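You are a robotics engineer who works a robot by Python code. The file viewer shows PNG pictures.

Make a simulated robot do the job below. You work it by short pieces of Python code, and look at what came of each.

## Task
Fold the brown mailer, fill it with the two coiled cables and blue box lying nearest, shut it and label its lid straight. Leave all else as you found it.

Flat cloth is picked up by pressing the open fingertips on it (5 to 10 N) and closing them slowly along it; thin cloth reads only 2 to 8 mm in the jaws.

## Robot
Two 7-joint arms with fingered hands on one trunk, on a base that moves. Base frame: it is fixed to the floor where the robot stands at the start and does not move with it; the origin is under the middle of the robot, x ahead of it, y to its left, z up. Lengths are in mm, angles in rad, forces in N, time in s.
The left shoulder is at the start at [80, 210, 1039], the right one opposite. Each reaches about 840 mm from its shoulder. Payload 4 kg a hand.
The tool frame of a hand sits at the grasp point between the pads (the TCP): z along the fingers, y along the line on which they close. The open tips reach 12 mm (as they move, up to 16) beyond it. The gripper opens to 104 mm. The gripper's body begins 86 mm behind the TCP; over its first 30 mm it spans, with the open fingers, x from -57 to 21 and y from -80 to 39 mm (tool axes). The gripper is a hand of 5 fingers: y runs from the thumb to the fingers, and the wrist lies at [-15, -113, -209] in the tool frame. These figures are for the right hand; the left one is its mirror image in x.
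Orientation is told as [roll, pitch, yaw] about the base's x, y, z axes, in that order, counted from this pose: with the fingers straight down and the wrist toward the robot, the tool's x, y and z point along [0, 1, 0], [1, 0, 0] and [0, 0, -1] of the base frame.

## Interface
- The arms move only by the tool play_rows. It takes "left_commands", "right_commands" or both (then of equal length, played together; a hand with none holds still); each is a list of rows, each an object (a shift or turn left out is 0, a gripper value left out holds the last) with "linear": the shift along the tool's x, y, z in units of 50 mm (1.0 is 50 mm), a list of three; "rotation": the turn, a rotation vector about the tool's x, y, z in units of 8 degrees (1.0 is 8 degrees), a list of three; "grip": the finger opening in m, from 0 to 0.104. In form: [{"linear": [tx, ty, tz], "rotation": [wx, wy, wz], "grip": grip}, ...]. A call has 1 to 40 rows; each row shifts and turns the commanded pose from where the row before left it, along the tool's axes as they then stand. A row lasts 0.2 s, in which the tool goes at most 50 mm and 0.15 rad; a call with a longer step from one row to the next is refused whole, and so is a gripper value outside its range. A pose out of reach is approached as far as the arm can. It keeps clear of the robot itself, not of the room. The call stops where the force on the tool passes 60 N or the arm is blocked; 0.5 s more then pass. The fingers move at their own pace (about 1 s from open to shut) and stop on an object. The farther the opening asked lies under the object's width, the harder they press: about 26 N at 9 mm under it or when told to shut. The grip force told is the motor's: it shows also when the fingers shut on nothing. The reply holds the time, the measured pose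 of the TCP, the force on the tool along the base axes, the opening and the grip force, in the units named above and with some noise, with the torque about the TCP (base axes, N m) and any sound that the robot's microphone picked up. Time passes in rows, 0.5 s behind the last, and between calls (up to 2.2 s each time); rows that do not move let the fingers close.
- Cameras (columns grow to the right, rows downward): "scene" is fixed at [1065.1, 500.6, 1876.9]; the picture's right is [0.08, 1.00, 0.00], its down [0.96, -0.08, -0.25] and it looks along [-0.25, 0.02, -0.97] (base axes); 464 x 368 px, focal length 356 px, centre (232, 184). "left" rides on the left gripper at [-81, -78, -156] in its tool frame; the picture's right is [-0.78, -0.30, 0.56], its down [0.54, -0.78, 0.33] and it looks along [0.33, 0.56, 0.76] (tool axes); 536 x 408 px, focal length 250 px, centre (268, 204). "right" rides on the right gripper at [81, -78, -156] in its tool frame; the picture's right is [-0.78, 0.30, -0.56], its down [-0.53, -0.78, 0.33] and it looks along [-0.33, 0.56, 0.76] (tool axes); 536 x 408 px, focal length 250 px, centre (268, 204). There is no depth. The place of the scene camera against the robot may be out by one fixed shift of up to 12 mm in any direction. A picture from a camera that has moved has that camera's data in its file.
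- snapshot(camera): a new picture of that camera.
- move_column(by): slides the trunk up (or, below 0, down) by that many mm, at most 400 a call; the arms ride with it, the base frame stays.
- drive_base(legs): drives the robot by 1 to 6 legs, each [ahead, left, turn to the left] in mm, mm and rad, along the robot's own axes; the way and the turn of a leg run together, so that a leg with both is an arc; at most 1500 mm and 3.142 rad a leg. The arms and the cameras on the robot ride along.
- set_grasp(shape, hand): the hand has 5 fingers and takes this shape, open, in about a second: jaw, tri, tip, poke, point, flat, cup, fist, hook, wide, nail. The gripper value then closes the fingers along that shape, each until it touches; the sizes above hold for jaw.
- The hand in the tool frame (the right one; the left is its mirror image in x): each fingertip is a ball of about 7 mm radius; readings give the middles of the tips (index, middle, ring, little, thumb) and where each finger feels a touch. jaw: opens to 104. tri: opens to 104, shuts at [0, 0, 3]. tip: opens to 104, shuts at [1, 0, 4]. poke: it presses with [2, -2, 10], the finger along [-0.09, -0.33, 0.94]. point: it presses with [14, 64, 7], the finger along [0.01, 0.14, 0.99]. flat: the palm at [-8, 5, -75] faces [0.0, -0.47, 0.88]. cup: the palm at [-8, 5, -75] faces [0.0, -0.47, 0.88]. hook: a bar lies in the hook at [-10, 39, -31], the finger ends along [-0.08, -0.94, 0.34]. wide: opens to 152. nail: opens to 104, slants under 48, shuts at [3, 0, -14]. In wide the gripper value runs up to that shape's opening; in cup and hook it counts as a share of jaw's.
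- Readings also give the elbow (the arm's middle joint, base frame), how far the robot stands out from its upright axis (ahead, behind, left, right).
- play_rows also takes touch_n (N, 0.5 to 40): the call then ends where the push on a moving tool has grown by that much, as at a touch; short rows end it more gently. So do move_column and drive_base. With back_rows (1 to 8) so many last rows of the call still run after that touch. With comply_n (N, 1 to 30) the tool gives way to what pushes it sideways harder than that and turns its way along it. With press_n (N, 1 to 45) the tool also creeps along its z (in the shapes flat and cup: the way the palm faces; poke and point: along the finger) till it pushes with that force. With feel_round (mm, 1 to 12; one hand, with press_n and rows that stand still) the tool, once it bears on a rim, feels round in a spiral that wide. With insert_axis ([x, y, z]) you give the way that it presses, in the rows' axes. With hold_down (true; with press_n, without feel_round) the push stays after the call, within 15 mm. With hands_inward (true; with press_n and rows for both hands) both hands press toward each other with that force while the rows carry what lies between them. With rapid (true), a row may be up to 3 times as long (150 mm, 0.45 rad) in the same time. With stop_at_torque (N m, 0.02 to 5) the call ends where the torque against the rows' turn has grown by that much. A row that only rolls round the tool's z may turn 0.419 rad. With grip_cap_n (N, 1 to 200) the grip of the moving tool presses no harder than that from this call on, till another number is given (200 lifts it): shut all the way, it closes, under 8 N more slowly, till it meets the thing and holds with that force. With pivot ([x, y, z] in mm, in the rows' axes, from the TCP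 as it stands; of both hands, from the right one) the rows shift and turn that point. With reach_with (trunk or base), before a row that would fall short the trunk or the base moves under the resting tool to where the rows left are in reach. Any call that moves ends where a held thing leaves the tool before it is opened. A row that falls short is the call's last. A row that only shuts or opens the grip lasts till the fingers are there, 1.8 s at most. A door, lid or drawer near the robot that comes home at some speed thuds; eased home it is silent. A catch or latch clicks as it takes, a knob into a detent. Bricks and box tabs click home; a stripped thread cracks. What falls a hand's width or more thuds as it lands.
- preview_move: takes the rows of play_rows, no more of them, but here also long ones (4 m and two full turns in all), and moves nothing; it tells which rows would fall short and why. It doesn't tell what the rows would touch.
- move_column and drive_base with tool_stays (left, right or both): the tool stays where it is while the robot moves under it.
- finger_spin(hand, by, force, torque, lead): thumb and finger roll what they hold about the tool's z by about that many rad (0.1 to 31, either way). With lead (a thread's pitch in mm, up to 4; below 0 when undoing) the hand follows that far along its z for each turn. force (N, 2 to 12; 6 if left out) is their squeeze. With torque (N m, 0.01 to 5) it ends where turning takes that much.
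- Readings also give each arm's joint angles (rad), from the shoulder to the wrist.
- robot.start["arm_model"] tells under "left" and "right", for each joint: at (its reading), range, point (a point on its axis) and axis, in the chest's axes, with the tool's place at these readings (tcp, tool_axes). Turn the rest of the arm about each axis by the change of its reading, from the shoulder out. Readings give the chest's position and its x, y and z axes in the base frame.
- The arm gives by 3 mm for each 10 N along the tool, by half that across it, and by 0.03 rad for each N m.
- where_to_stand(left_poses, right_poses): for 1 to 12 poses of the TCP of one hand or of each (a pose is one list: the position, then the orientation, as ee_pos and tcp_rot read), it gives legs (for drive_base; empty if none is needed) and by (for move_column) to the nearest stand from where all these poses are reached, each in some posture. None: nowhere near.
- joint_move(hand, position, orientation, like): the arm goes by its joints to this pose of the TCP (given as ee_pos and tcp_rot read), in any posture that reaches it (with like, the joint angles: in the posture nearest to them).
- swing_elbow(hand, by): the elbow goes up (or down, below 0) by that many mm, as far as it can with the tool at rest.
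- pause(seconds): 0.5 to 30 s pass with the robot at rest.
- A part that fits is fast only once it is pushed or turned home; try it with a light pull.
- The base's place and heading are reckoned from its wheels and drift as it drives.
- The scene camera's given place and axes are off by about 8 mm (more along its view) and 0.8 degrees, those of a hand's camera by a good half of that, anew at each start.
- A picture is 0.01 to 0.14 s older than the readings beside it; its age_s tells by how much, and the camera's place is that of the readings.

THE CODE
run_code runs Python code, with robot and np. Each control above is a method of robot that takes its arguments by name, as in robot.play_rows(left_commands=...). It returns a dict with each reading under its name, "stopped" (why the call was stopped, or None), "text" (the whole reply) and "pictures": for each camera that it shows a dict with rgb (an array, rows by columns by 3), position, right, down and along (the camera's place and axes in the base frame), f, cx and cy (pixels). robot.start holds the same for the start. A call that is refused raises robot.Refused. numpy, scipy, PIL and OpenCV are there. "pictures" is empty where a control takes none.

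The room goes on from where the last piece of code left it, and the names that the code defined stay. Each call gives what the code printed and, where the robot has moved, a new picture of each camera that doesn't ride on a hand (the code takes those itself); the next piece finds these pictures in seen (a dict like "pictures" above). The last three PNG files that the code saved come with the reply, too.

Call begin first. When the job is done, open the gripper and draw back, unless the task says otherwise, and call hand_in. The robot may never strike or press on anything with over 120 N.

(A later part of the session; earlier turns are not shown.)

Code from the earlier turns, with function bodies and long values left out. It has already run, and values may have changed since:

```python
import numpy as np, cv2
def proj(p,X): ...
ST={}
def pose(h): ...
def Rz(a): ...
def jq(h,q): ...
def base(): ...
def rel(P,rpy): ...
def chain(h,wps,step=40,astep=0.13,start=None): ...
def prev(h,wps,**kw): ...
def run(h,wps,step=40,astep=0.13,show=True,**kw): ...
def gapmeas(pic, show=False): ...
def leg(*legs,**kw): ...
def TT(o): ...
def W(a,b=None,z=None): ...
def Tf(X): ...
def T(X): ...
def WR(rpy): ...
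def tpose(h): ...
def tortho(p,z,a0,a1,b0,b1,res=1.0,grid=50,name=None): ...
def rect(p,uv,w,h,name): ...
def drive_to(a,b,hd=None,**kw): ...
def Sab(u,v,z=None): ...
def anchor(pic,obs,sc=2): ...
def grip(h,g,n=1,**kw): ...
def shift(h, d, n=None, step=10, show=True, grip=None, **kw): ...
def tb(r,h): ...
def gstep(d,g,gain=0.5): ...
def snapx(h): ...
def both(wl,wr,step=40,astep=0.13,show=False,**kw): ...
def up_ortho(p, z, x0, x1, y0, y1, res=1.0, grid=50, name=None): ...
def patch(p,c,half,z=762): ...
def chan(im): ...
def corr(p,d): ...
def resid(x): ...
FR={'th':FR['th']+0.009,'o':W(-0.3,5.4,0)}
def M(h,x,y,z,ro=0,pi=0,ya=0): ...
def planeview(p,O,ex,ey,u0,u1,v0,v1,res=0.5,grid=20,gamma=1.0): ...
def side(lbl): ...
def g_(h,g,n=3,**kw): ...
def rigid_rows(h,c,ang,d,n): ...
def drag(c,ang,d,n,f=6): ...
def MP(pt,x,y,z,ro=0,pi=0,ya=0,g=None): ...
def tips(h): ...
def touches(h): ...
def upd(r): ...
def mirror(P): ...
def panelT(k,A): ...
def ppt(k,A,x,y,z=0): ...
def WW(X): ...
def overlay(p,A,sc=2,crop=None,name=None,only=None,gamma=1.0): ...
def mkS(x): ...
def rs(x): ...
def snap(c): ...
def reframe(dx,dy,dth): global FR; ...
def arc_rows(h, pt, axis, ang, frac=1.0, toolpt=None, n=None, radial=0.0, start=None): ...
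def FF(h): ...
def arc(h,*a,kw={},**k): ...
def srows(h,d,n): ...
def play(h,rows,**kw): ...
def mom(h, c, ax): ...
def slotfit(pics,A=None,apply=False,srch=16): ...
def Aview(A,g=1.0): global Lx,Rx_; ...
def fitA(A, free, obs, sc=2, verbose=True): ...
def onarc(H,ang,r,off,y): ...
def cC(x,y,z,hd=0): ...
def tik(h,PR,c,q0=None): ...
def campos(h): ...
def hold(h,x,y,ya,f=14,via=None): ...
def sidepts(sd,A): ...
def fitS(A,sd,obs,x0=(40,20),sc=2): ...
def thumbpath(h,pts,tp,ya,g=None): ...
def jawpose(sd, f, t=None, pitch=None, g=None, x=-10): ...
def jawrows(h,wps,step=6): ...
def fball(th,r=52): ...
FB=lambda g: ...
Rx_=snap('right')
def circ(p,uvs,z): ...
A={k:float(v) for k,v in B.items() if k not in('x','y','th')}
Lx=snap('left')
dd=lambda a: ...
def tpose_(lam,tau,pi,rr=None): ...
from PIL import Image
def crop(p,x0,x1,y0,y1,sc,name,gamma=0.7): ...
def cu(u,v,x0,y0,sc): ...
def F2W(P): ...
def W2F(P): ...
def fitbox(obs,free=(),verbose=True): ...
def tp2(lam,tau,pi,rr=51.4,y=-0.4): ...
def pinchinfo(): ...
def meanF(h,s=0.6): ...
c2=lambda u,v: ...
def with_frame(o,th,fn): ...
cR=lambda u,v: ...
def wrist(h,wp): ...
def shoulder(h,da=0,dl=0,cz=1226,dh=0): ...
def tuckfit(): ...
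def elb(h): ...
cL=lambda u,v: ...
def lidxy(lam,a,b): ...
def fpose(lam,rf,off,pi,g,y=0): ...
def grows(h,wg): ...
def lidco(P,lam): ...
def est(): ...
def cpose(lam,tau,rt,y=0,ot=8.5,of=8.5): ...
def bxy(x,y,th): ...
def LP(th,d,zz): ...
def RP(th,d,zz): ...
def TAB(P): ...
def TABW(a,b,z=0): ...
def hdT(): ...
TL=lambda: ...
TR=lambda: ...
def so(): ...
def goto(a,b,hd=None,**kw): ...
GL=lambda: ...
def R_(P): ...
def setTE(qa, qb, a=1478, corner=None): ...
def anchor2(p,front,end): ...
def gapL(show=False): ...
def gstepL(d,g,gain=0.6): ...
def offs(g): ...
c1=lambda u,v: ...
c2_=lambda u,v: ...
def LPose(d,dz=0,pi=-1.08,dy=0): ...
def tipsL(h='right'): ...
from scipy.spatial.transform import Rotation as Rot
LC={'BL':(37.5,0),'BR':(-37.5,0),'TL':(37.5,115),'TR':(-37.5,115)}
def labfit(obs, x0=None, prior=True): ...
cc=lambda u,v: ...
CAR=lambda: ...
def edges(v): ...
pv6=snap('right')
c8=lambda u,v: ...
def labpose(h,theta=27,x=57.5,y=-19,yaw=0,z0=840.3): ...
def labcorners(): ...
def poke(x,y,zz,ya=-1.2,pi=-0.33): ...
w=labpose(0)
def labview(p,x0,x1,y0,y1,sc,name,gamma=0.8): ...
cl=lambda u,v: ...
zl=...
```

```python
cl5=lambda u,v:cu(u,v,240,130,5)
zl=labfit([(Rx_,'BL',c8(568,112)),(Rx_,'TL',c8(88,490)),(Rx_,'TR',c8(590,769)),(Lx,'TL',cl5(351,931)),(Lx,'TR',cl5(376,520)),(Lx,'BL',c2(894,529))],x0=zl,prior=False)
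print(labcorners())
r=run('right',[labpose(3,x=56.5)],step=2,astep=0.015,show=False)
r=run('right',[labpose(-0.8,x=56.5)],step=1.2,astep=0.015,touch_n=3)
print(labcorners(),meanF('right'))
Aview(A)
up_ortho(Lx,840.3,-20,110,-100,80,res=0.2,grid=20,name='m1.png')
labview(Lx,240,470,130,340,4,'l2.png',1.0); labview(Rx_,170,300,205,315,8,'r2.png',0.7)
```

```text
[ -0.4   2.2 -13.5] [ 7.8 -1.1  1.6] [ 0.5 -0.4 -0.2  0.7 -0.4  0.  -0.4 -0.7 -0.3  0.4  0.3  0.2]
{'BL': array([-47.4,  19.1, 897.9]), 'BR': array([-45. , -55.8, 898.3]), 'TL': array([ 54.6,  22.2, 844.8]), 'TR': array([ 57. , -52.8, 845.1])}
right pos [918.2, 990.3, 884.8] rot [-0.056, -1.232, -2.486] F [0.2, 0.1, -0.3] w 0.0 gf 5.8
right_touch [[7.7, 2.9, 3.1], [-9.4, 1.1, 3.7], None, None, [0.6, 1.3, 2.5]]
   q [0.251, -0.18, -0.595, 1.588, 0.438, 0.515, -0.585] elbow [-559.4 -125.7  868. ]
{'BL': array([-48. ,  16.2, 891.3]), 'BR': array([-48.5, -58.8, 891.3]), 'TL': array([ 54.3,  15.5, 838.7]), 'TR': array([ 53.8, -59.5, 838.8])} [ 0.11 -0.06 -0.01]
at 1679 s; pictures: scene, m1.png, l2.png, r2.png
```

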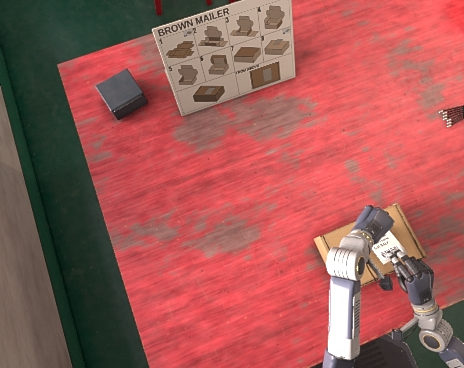

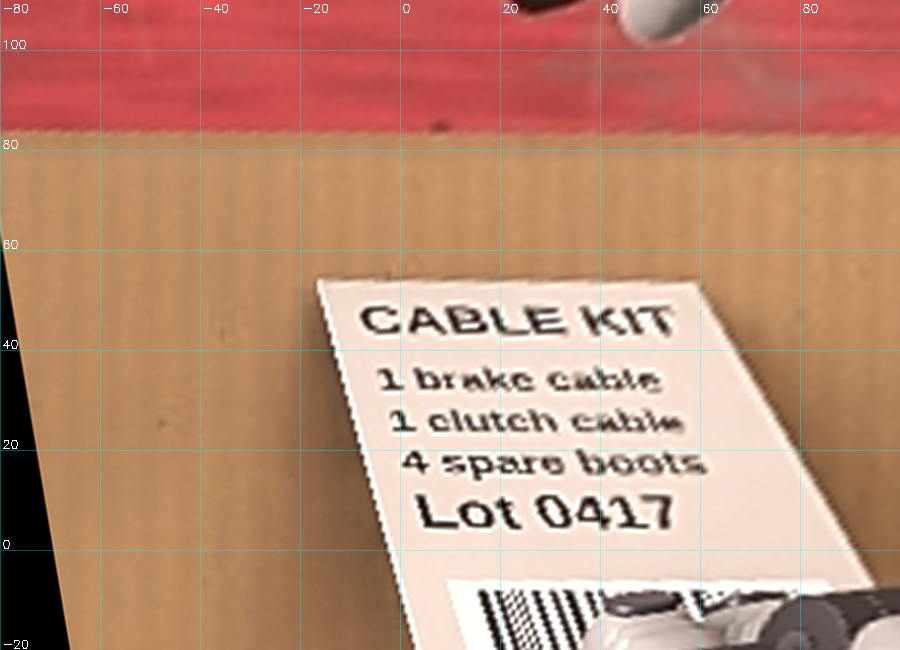

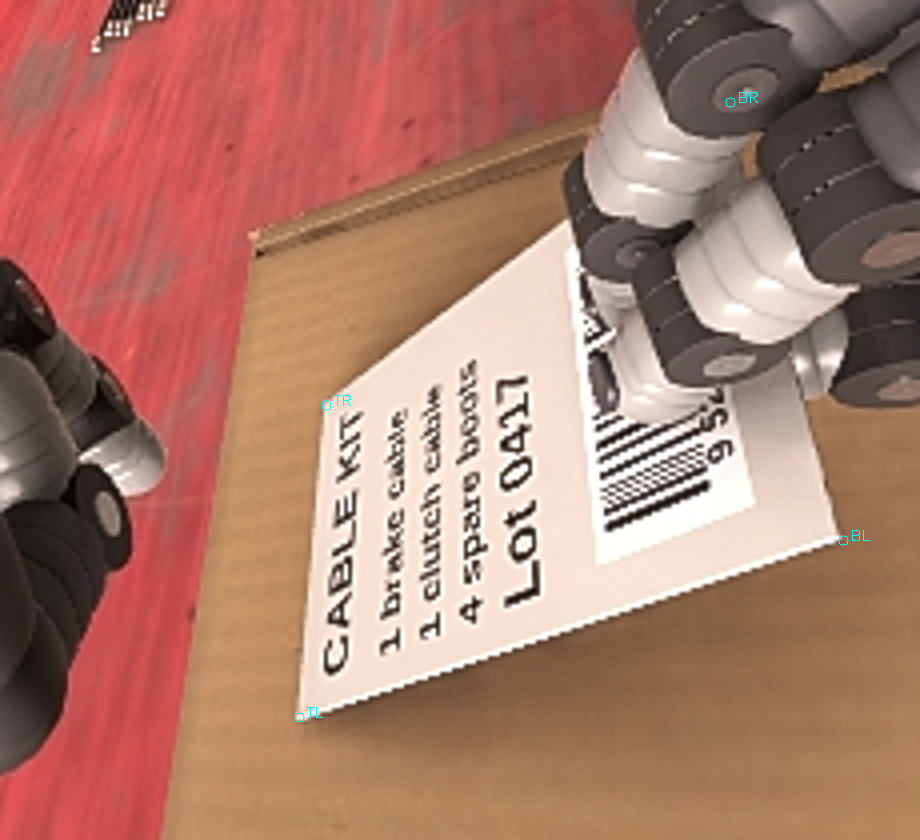

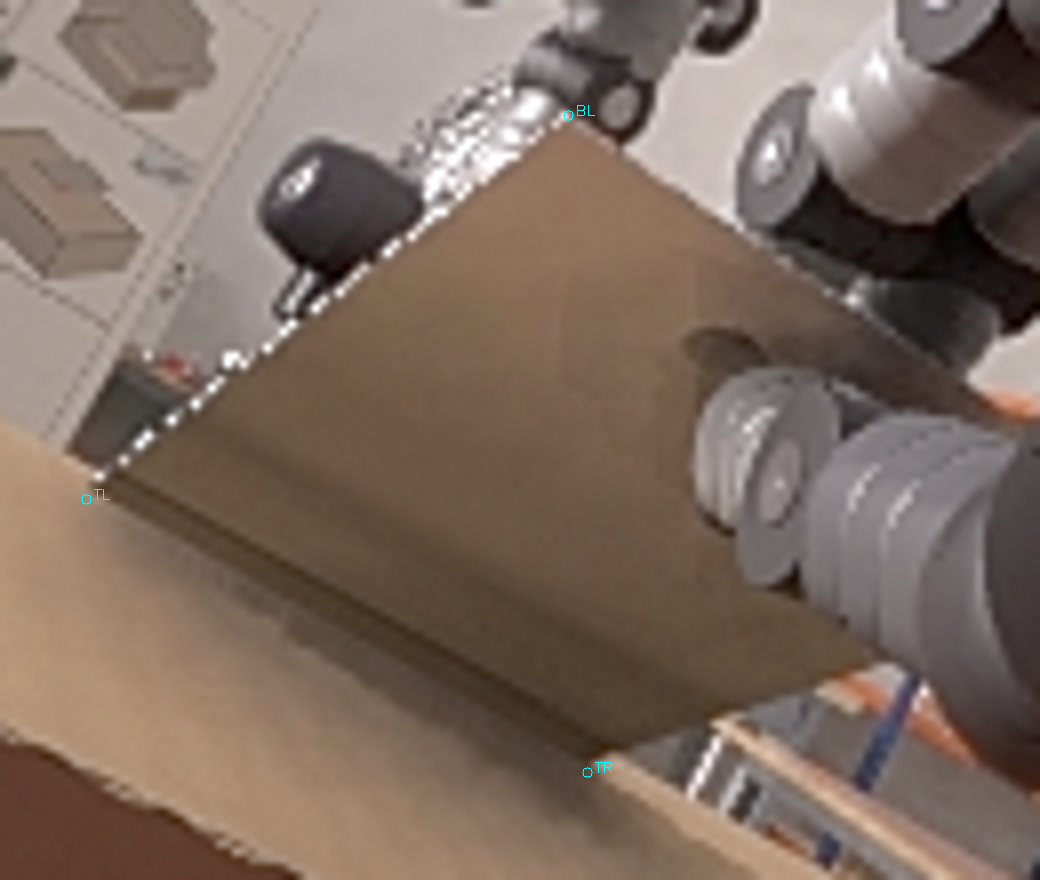

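```python
r=run('left',[poke(46,-21.5,875),poke(46,-21.5,857)],step=5,touch_n=2,show=False)
print(tips('left')[0].round(1),touches('left'),r['stopped'])
r=upd(robot.play_rows(left_commands=[{}]*7,press_n=2,hold_down=True)); print(r['stopped'])
print(tips('left')[0].round(1),touches('left'),ST['right_touch'],[l for l in r['text'].split('\n') if 'force' in l])
Aview(A)
up_ortho(Lx,840.3,-20,110,-100,80,res=0.2,grid=20,name='m1.png')
Image.fromarray(Lx['rgb']).resize((1072,816),Image.BICUBIC).save('l2.png'); labview(Rx_,170,300,205,315,8,'r2.png',0.7)
```

```text
[ 43.9 -16.7 855.8] None None
None
[ 45.1 -15.2 852. ] [[43.7, -19.4, 846.1], None, None, None, None] [[9.3, 1.7, 2.9], [-8.4, 1.2, 2.5], None, None, [0.6, 0.5, 2.7]] ['left_force: [0.1, -0.9, 2.0]', 'left_mean force: [0.05, -0.07, 0.58]', 'left_grip_force: 0.1', 'right_force: [-0.1, 0.5, -0.6]', 'right_mean force: [0.04, 0.01, -0.05]', 'right_grip_force: 6.2']
at 1683 s; pictures: scene, m1.png, l2.png, r2.png
```

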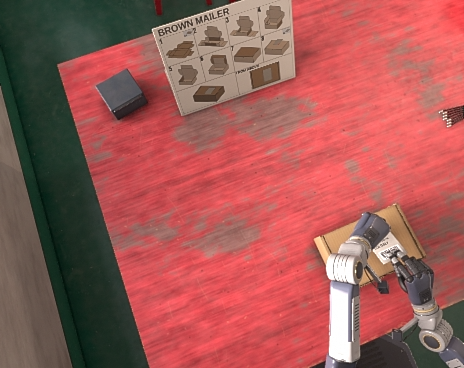

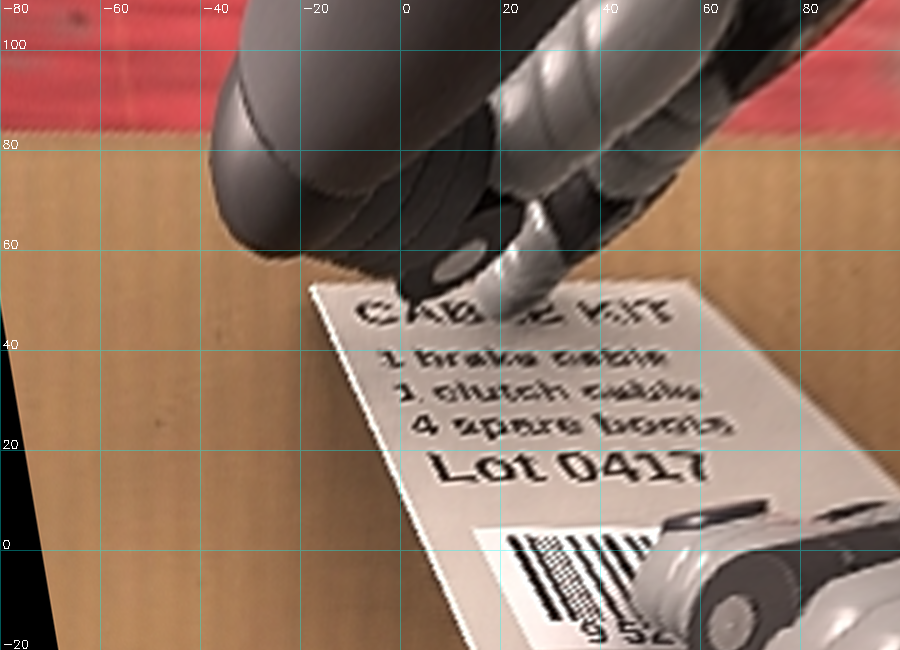

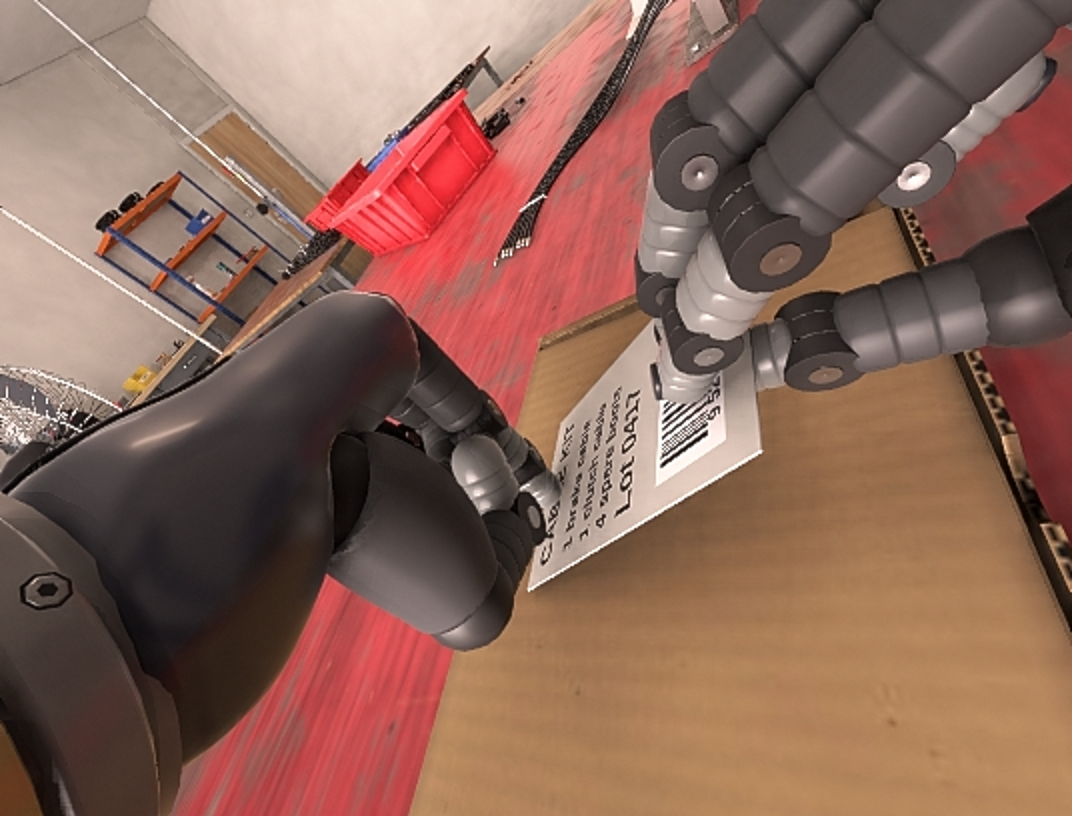

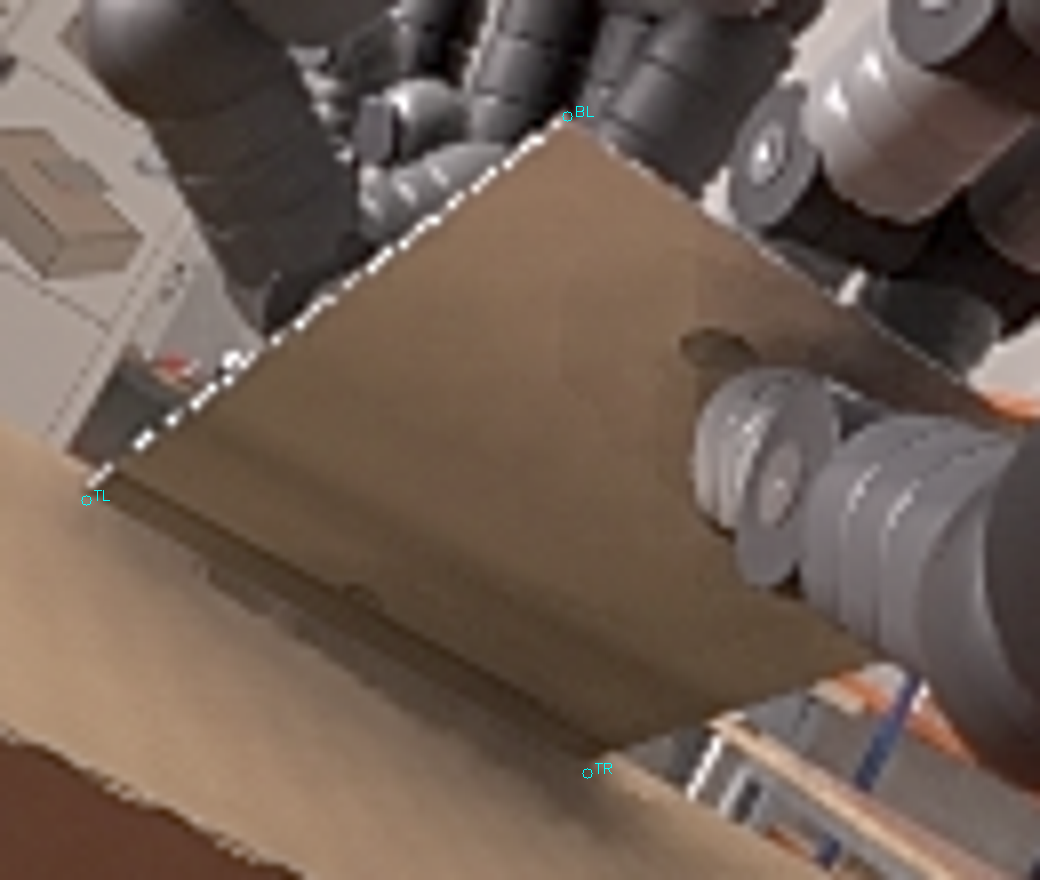

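```python
r=play('right',[{'grip':0.008},{'grip':0.014},{'grip':0.014}])
print(tips('right').round(1),touches('left'))
Lx=snap('left'); Image.fromarray(Lx['rgb']).resize((1072,816),Image.BICUBIC).save('l1.png')
r=shift('right',[-24,0,-4],step=2,touch_n=4)
Lx=snap('left'); Image.fromarray(Lx['rgb']).resize((1072,816),Image.BICUBIC).save('l2.png')
up_ortho(Lx,840.3,-80,110,-100,80,res=0.2,grid=20,name='m1.png')
print(tips('left')[0].round(1),touches('left'),FF('left'))
```

```text
right T [-36.2 -20.6 884.8] [-0.055 -1.233  0.072] F [ 0.1 -0.2 -0.6] w 15.0 gf 0.2 touch None
    tips [[-27.6, -11.5, 896.4], [-39.0, -20.3, 870.4]] touches None other F [0.9 0.7 0.2]
[[-27.6 -11.5 896.4]
 [-28.1 -29.9 896.7]
 [-90.3 -46.3 897.1]
 [-96.8 -58.  898.3]
 [-39.  -20.3 870.4]] [[43.5, -18.7, 845.4], None, None, None, None]
right T [-59.6 -19.9 882.1] [-0.055 -1.233  0.072] F [-0.1 -0.   0.2] w 15.1 gf 0.1 touch None
[ 45.9 -14.9 850. ] [[45.0, -18.3, 843.8], None, None, None, None] [1.4 0.4 2.3]
at 1689 s; pictures: scene, l1.png, l2.png, m1.png
```

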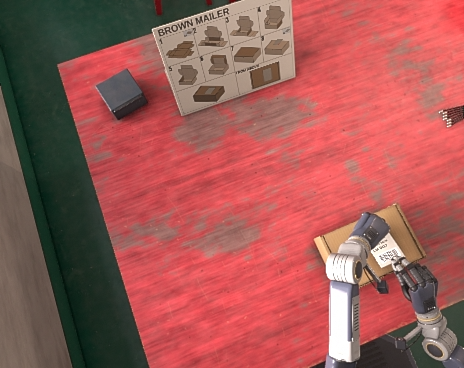

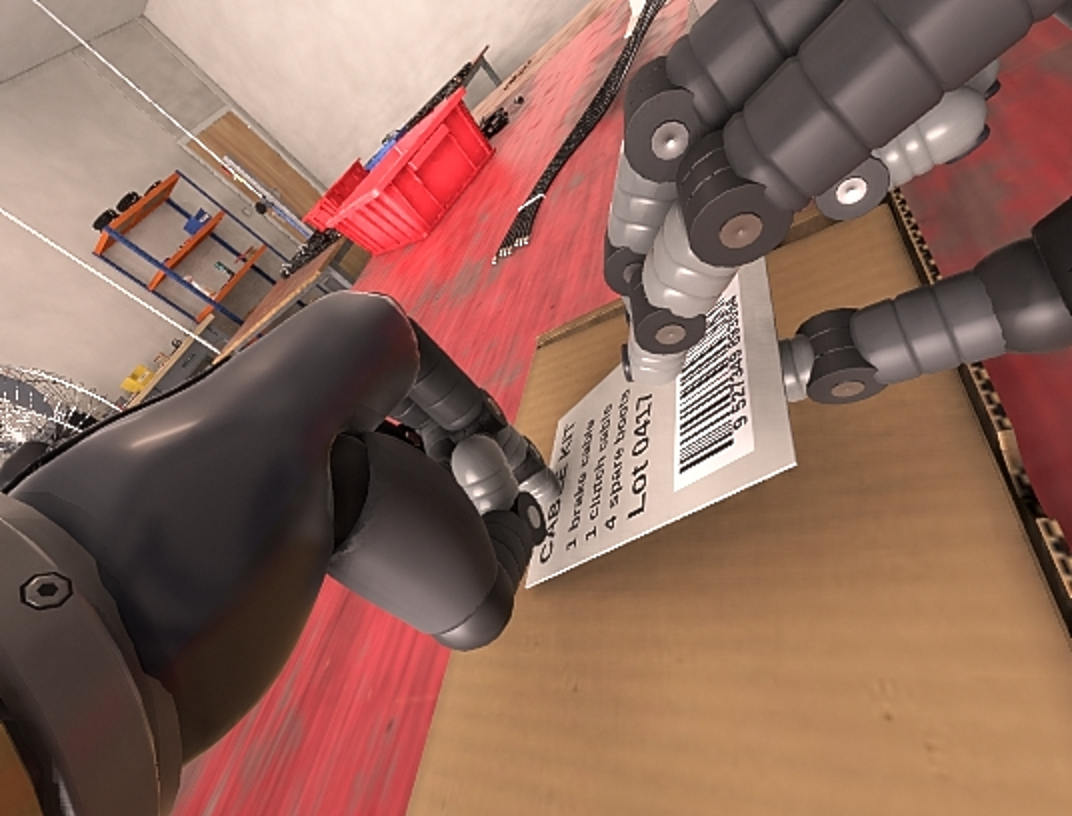

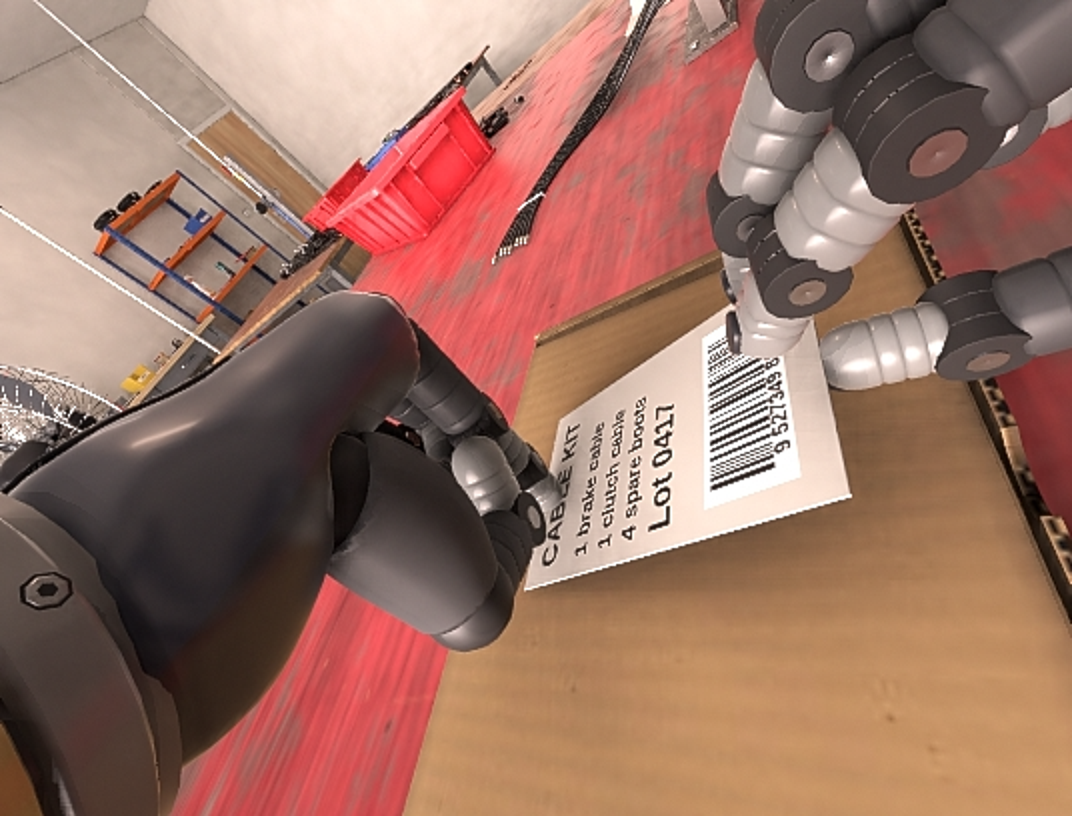

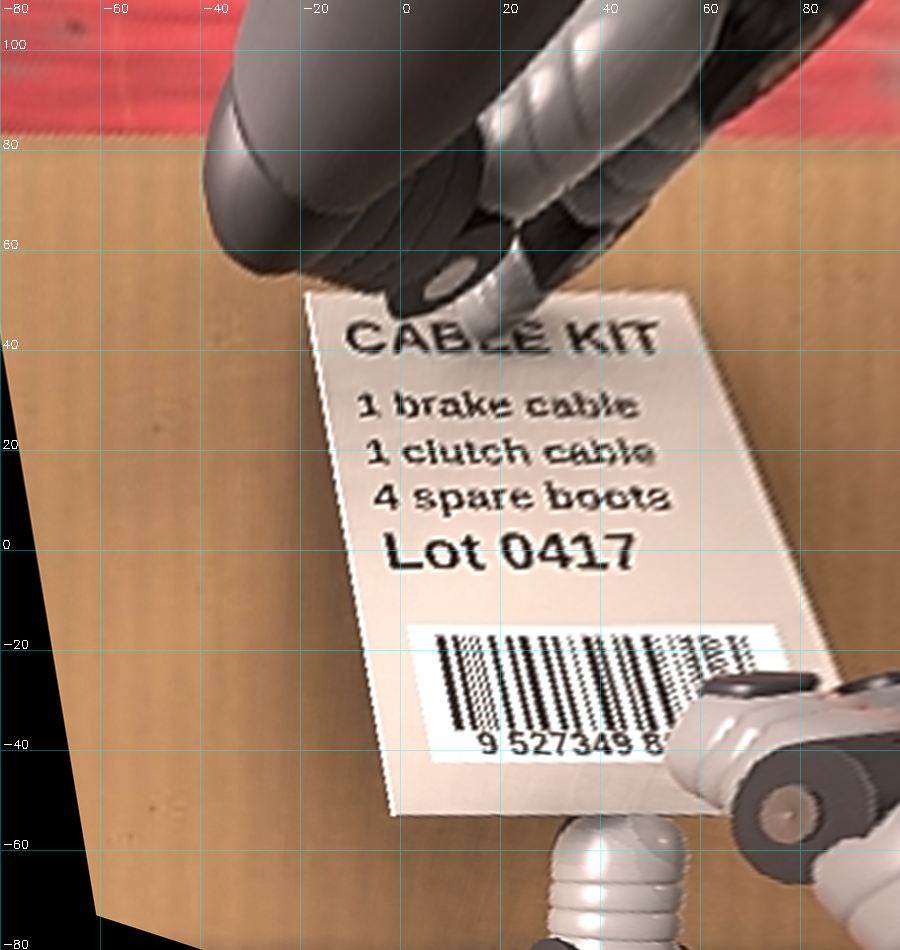

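```python
r=shift('right',[-22,0,-1],step=2,touch_n=4)
r=shift('right',[-30,0,10],step=8,show=False)
Lx=snap('left'); Image.fromarray(Lx['rgb']).resize((1072,816),Image.BICUBIC).save('l2.png')
up_ortho(Lx,839.5,-100,110,-100,80,res=0.2,grid=20,name='m1.png')
Rx_=snap('right'); crop(Rx_,100,330,170,340,5,'r2.png',gamma=0.8)
print(tips('left')[0].round(1),touches('left'),FF('left'),[l for l in r['text'].split('\n') if 'sound' in l or 'heard' in l])
```

```text
right T [-80.7 -20.1 878.8] [-0.053 -1.232  0.07 ] F [ 0.3 -0.2  0.7] w 15.1 gf 0.1 touch None
[ 46.4 -15.  847.1] [[45.6, -21.0, 840.4], None, None, None, None] [-0.1  1.6  2.6] []
at 1693 s; pictures: scene, l2.png, m1.png, r2.png
```

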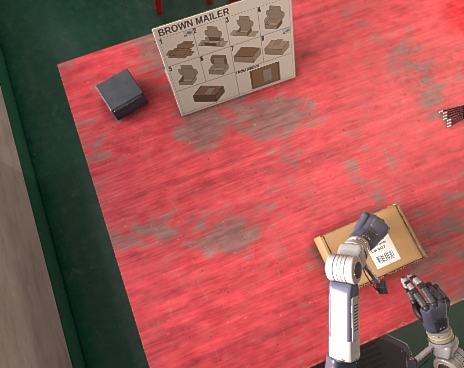

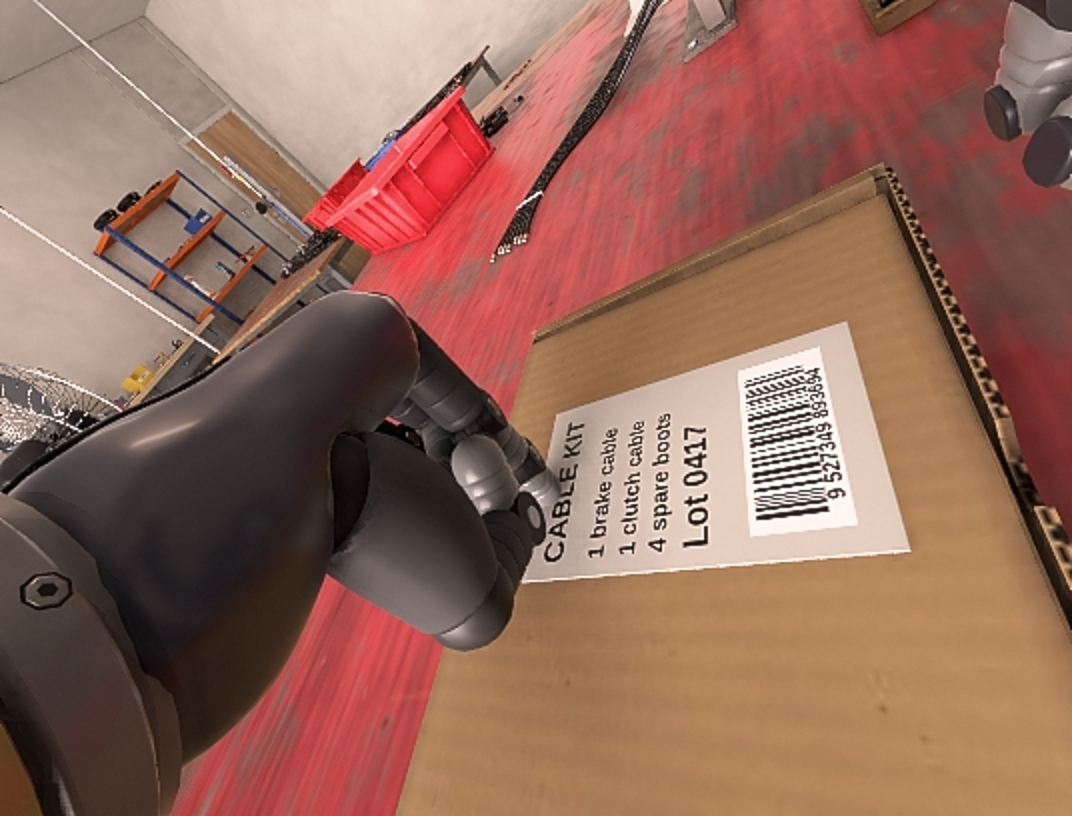

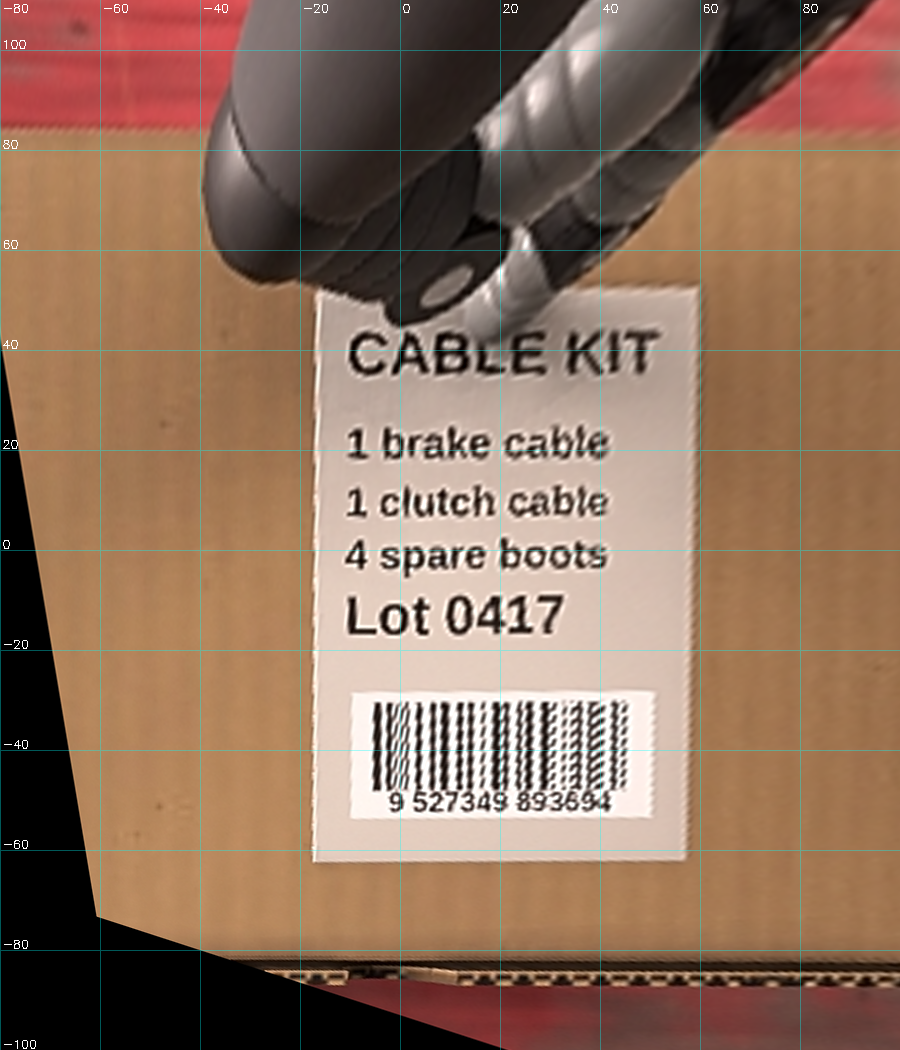

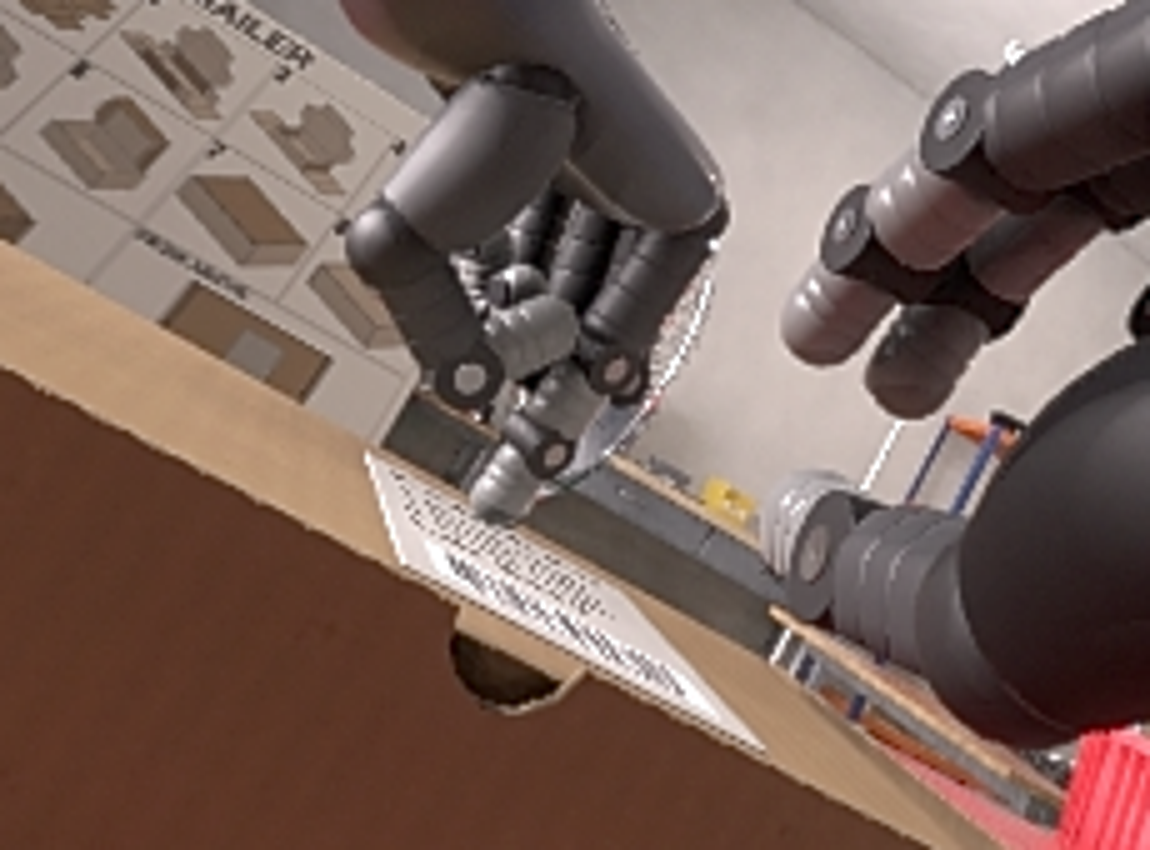

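```python
rows=srows('left',[5,0,0],5)
r=play('left',rows,press_n=2)
Lx=snap('left'); up_ortho(Lx,839.5,-100,110,-100,80,res=0.2,grid=20,name='m1.png')
print(tips('left')[0].round(1),touches('left'),meanF('left'))
```

```text
left T [ 52.9 -14.4 849.3] [ 0.004 -0.331 -1.204] F [0.7 0.5 0.9] w 0.0 gf 0.1 touch [[-3.7, 3.8, 11.2], None, None, None, None]
    tips [[52.1, -16.5, 847.4], [41.6, -1.7, 887.4]] touches [[52.1, -22.5, 839.9], None, None, None, None] other F [ 0.1 -0.3 -0.1]
[ 52.1 -16.5 847.4] [[52.1, -22.5, 839.9], None, None, None, None] [-0.41 -0.51  0.31]
at 1695 s; pictures: scene, m1.png
```

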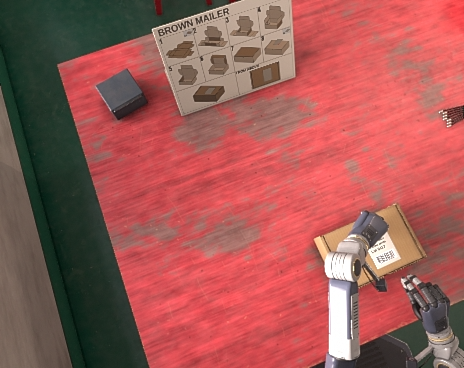

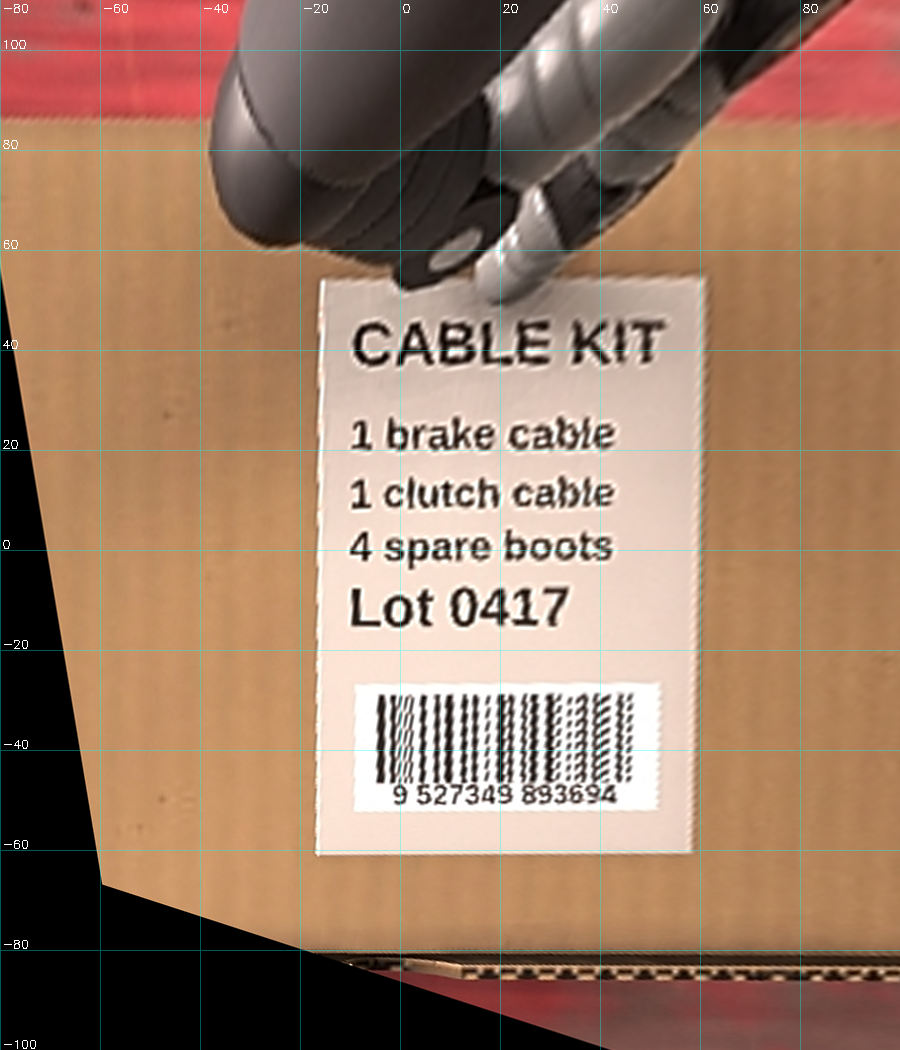

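```python
shift('left',[0,0,14],step=5,show=False)
r=run('right',[M('right',-150,-90,900,0,-1.15,0.1),M('right',-90,-230,950,0.5,-0.4,0.5)],step=20,show=False)
def press_at(x,y,f=8):
    run('left',[poke(x,y-3.5,860),poke(x,y-3.5,851)],step=12,show=False)
    r=upd(robot.play_rows(left_commands=[{}]*9,press_n=f))
    print((x,y),tips('left')[0].round(1),touches('left')[0] if touches('left') else None,FF('left'),r['stopped'],[l for l in r['text'].split('\n') if 'sound' in l or 'heard' in l or 'click' in l])
    p=tips('left')[0]; run('left',[poke(p[0],p[1]-3.5,860)],step=6,show=False)
for x,y in [(-3,-17),(38,6),(38,-42),(-3,-42),(-45,-42),(-45,-17),(-45,6),(-3,6)]:
    press_at(x,y)
Lx=snap('left'); Image.fromarray(Lx['rgb']).resize((1072,816),Image.BICUBIC).save('l.png')
Rx_=snap('right'); Image.fromarray(Rx_['rgb']).resize((1072,816),Image.BICUBIC).save('r.png')
```

```text
!! right hand out of reach, approached as far as the arm can: row 10 (row 10: joint 2 at its end (1 is at the shoulder); short by 7.0 mm and 0.052 rad)
(-3, -17) [ -2.5 -15.  846.1] [-3.8, -20.9, 839.4] [-2.2 -0.8  6.2] None []
(38, 6) [ 37.5   8.  845. ] [36.1, 2.8, 839.1] [-1.7 -1.   7.7] None []
(38, -42) [ 38.  -42.3 845.4] [37.2, -48.5, 840.5] [-2.6 -0.8  8.1] None []
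(-3, -42) [ -5.2 -42.6 845.9] [-5.3, -50.1, 838.6] [-3.4  0.3  8.5] None []
(-45, -42) [-44.8 -40.9 843.8] [-45.5, -46.9, 838.0] [-1.1  0.6  6.7] None []
(-45, -17) [-47.3 -15.9 843.2] [-47.9, -21.3, 838.4] [-1.  -1.7  8.8] None []
(-45, 6) [-46.3   5.6 843.5] [-46.6, -0.7, 837.1] [-0.7 -0.9  6.5] None []
(-3, 6) [ -3.7   7.5 845.9] [-4.2, 1.8, 839.3] [-0.8  0.5  7.7] None []
at 1736 s; pictures: scene, l.png, r.png
```

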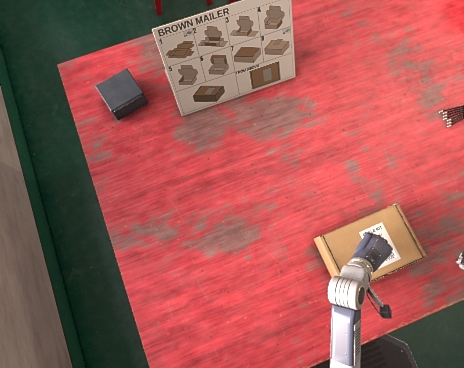

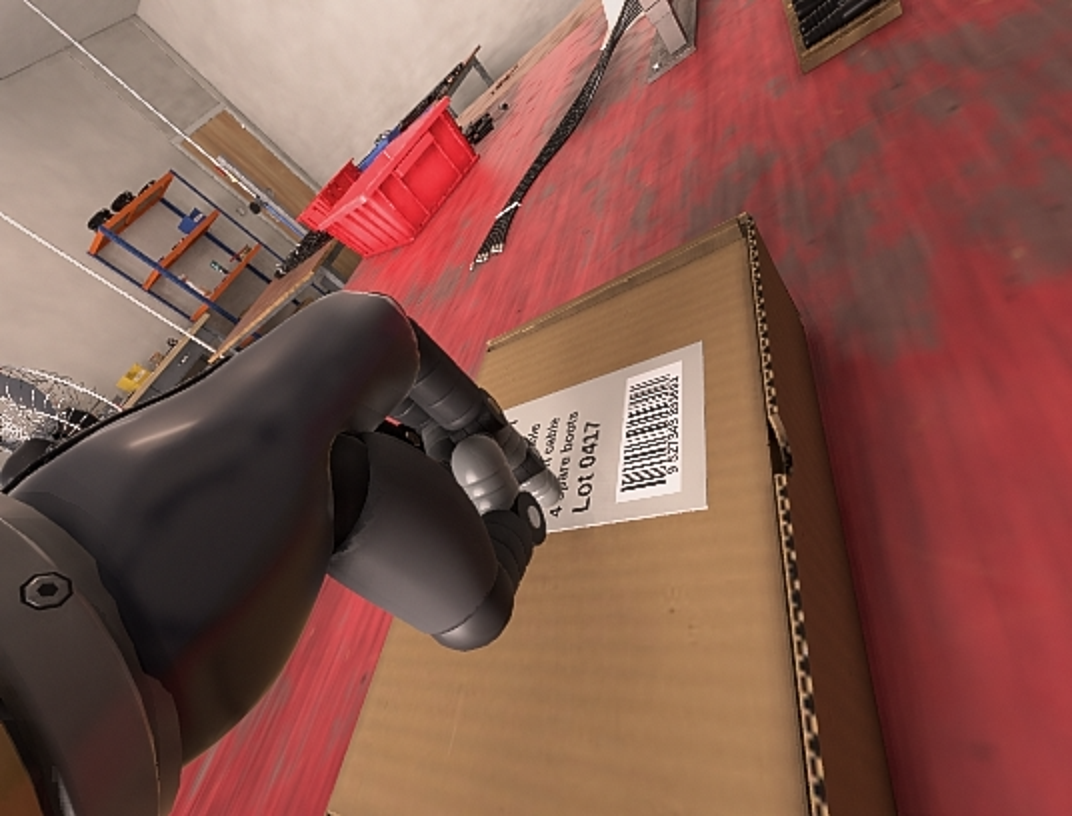

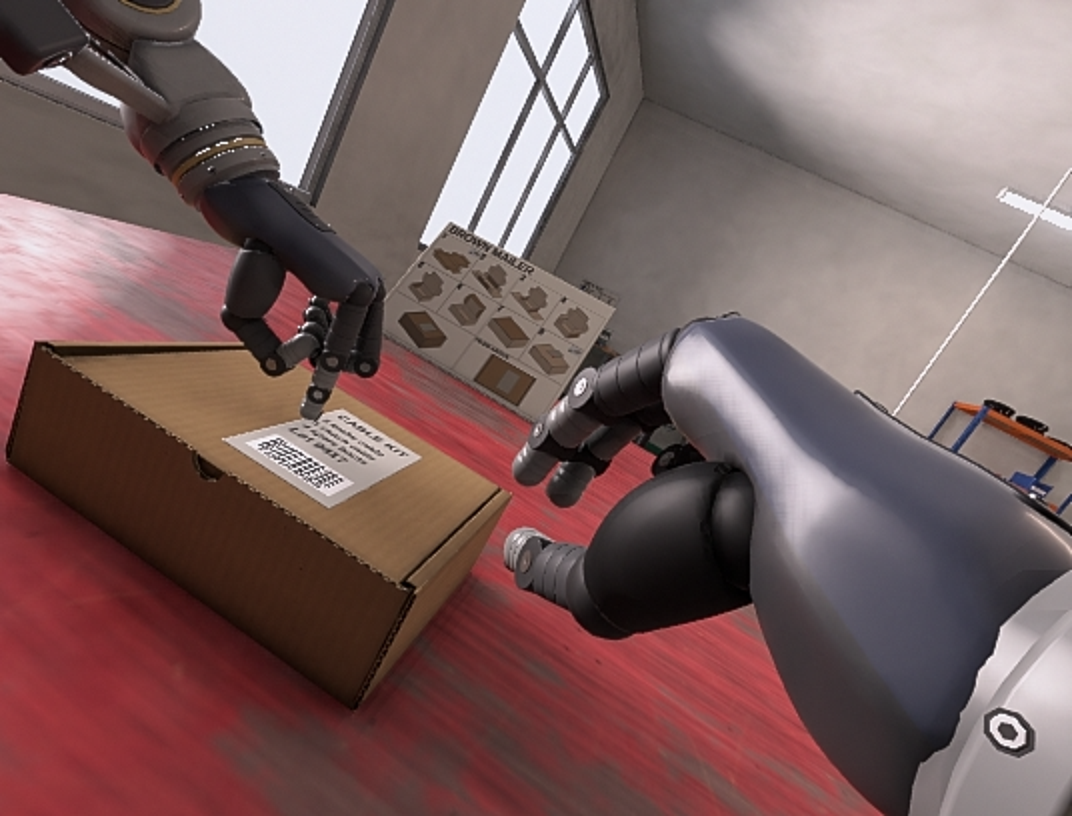

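```python
def boxlabel(name='m1.png'):
    p=snap('left'); return p,up_ortho(p,839.5,-120,120,-160,160,res=0.3,grid=0,name=name)
def stroke(y,x0,x1,f=6):
    run('left',[poke(x0,y,860),poke(x0,y,851)],step=12,show=False)
    upd(robot.play_rows(left_commands=[{}]*6,press_n=f))
    r=upd(robot.play_rows(left_commands=srows('left',[x1-x0,0,0],16),press_n=f))
    print(y,tips('left')[0].round(1),FF('left'),r['stopped'])
    p=tips('left')[0]; run('left',[poke(p[0],p[1]-3.5,862)],step=6,show=False)
run('left',[poke(-3,-20,860),poke(-3,-20,851)],step=12,show=False)
r=upd(robot.play_rows(left_commands=[{}]*14,press_n=14)); print(FF('left'),touches('left')[0])
run('left',[poke(-3,-20,862)],step=6,show=False)
stroke(-20,-50,42)
r=run('left',[poke(20,20,900),M('left',-10,90,1000,0,0.1,-0.75)],step=25,show=False)
pb,_=boxlabel()
```

```text
[-3.1 -0.6 12.7] [-5.8, -20.8, 839.4]
-20 [ 42.  -20.1 845.1] [ 0.1 -2.1  3.9] None
at 1751 s; pictures: scene, m1.png
```

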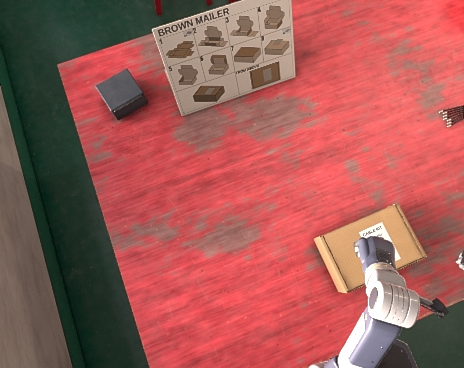

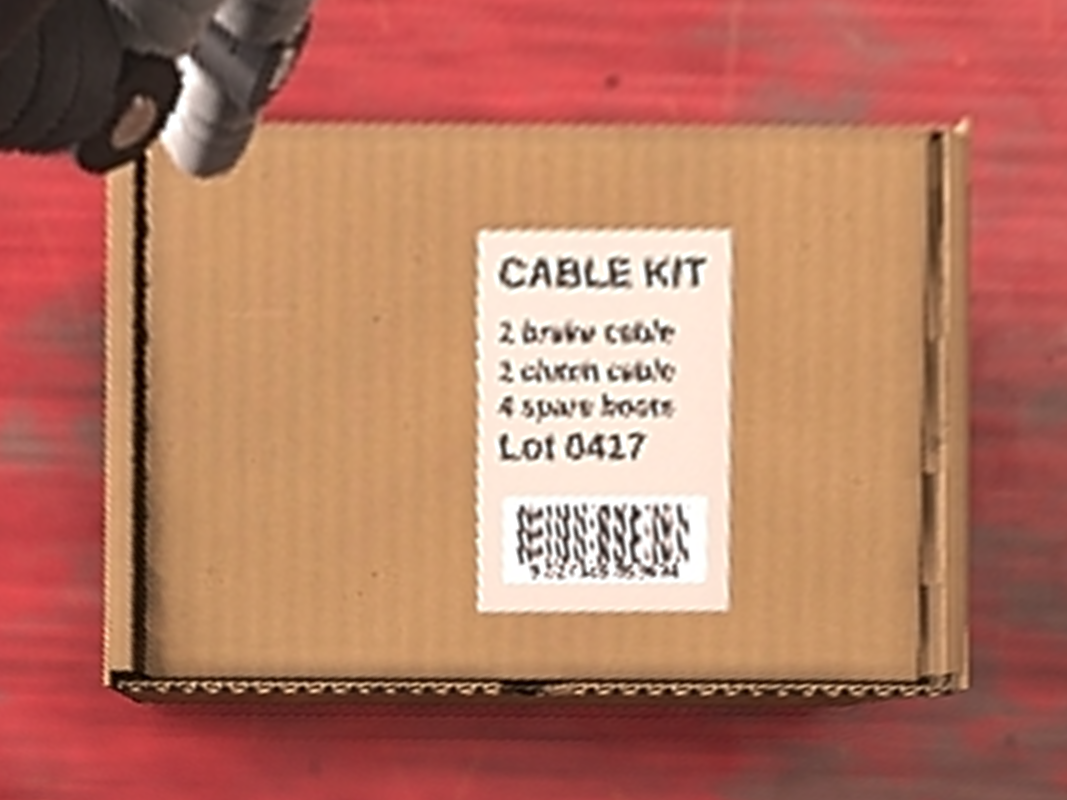

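```python
run('left',[poke(20,20,900)],step=25,show=False)
stroke(4,-54,44); stroke(-48,-54,44)
r=run('left',[poke(20,20,900),M('left',-10,90,1000,0,0.1,-0.75)],step=25,show=False)
pb,_=boxlabel()
r=upd(robot.set_grasp(shape='jaw',hand='left'))
r=upd(robot.swing_elbow(hand='right',by=80))
r=run('right',[M('right',-110,-240,1000,0.4,-0.4,0.5)],step=25,show=False)
r=upd(robot.set_grasp(shape='jaw',hand='right'))
r=upd(robot.pause(seconds=10))
Lx=snap('left'); Image.fromarray(Lx['rgb']).resize((1072,816),Image.BICUBIC).save('l.png')
Rx_=snap('right'); Image.fromarray(Rx_['rgb']).resize((1072,816),Image.BICUBIC).save('r.png')
print(ST['left_grip_width'],ST['right_grip_width'],tpose('left'),tpose('right'))
```

```text
4 [ 41.5   4.5 844.8] [-2.7  0.4  5.4] None
-48 [ 41.4 -42.7 846.6] [-2.3 -1.1  5.2] None
97.3 102.0 (array([ -11.0033099 ,   90.93587851, 1001.1       ]), array([ 0.006     ,  0.102     , -0.74683093])) (array([-109.44903794, -239.82959525, 1000.6       ]), array([ 0.404     , -0.402     ,  0.49635438]))
at 1789 s; pictures: scene, m1.png, l.png, r.png
```

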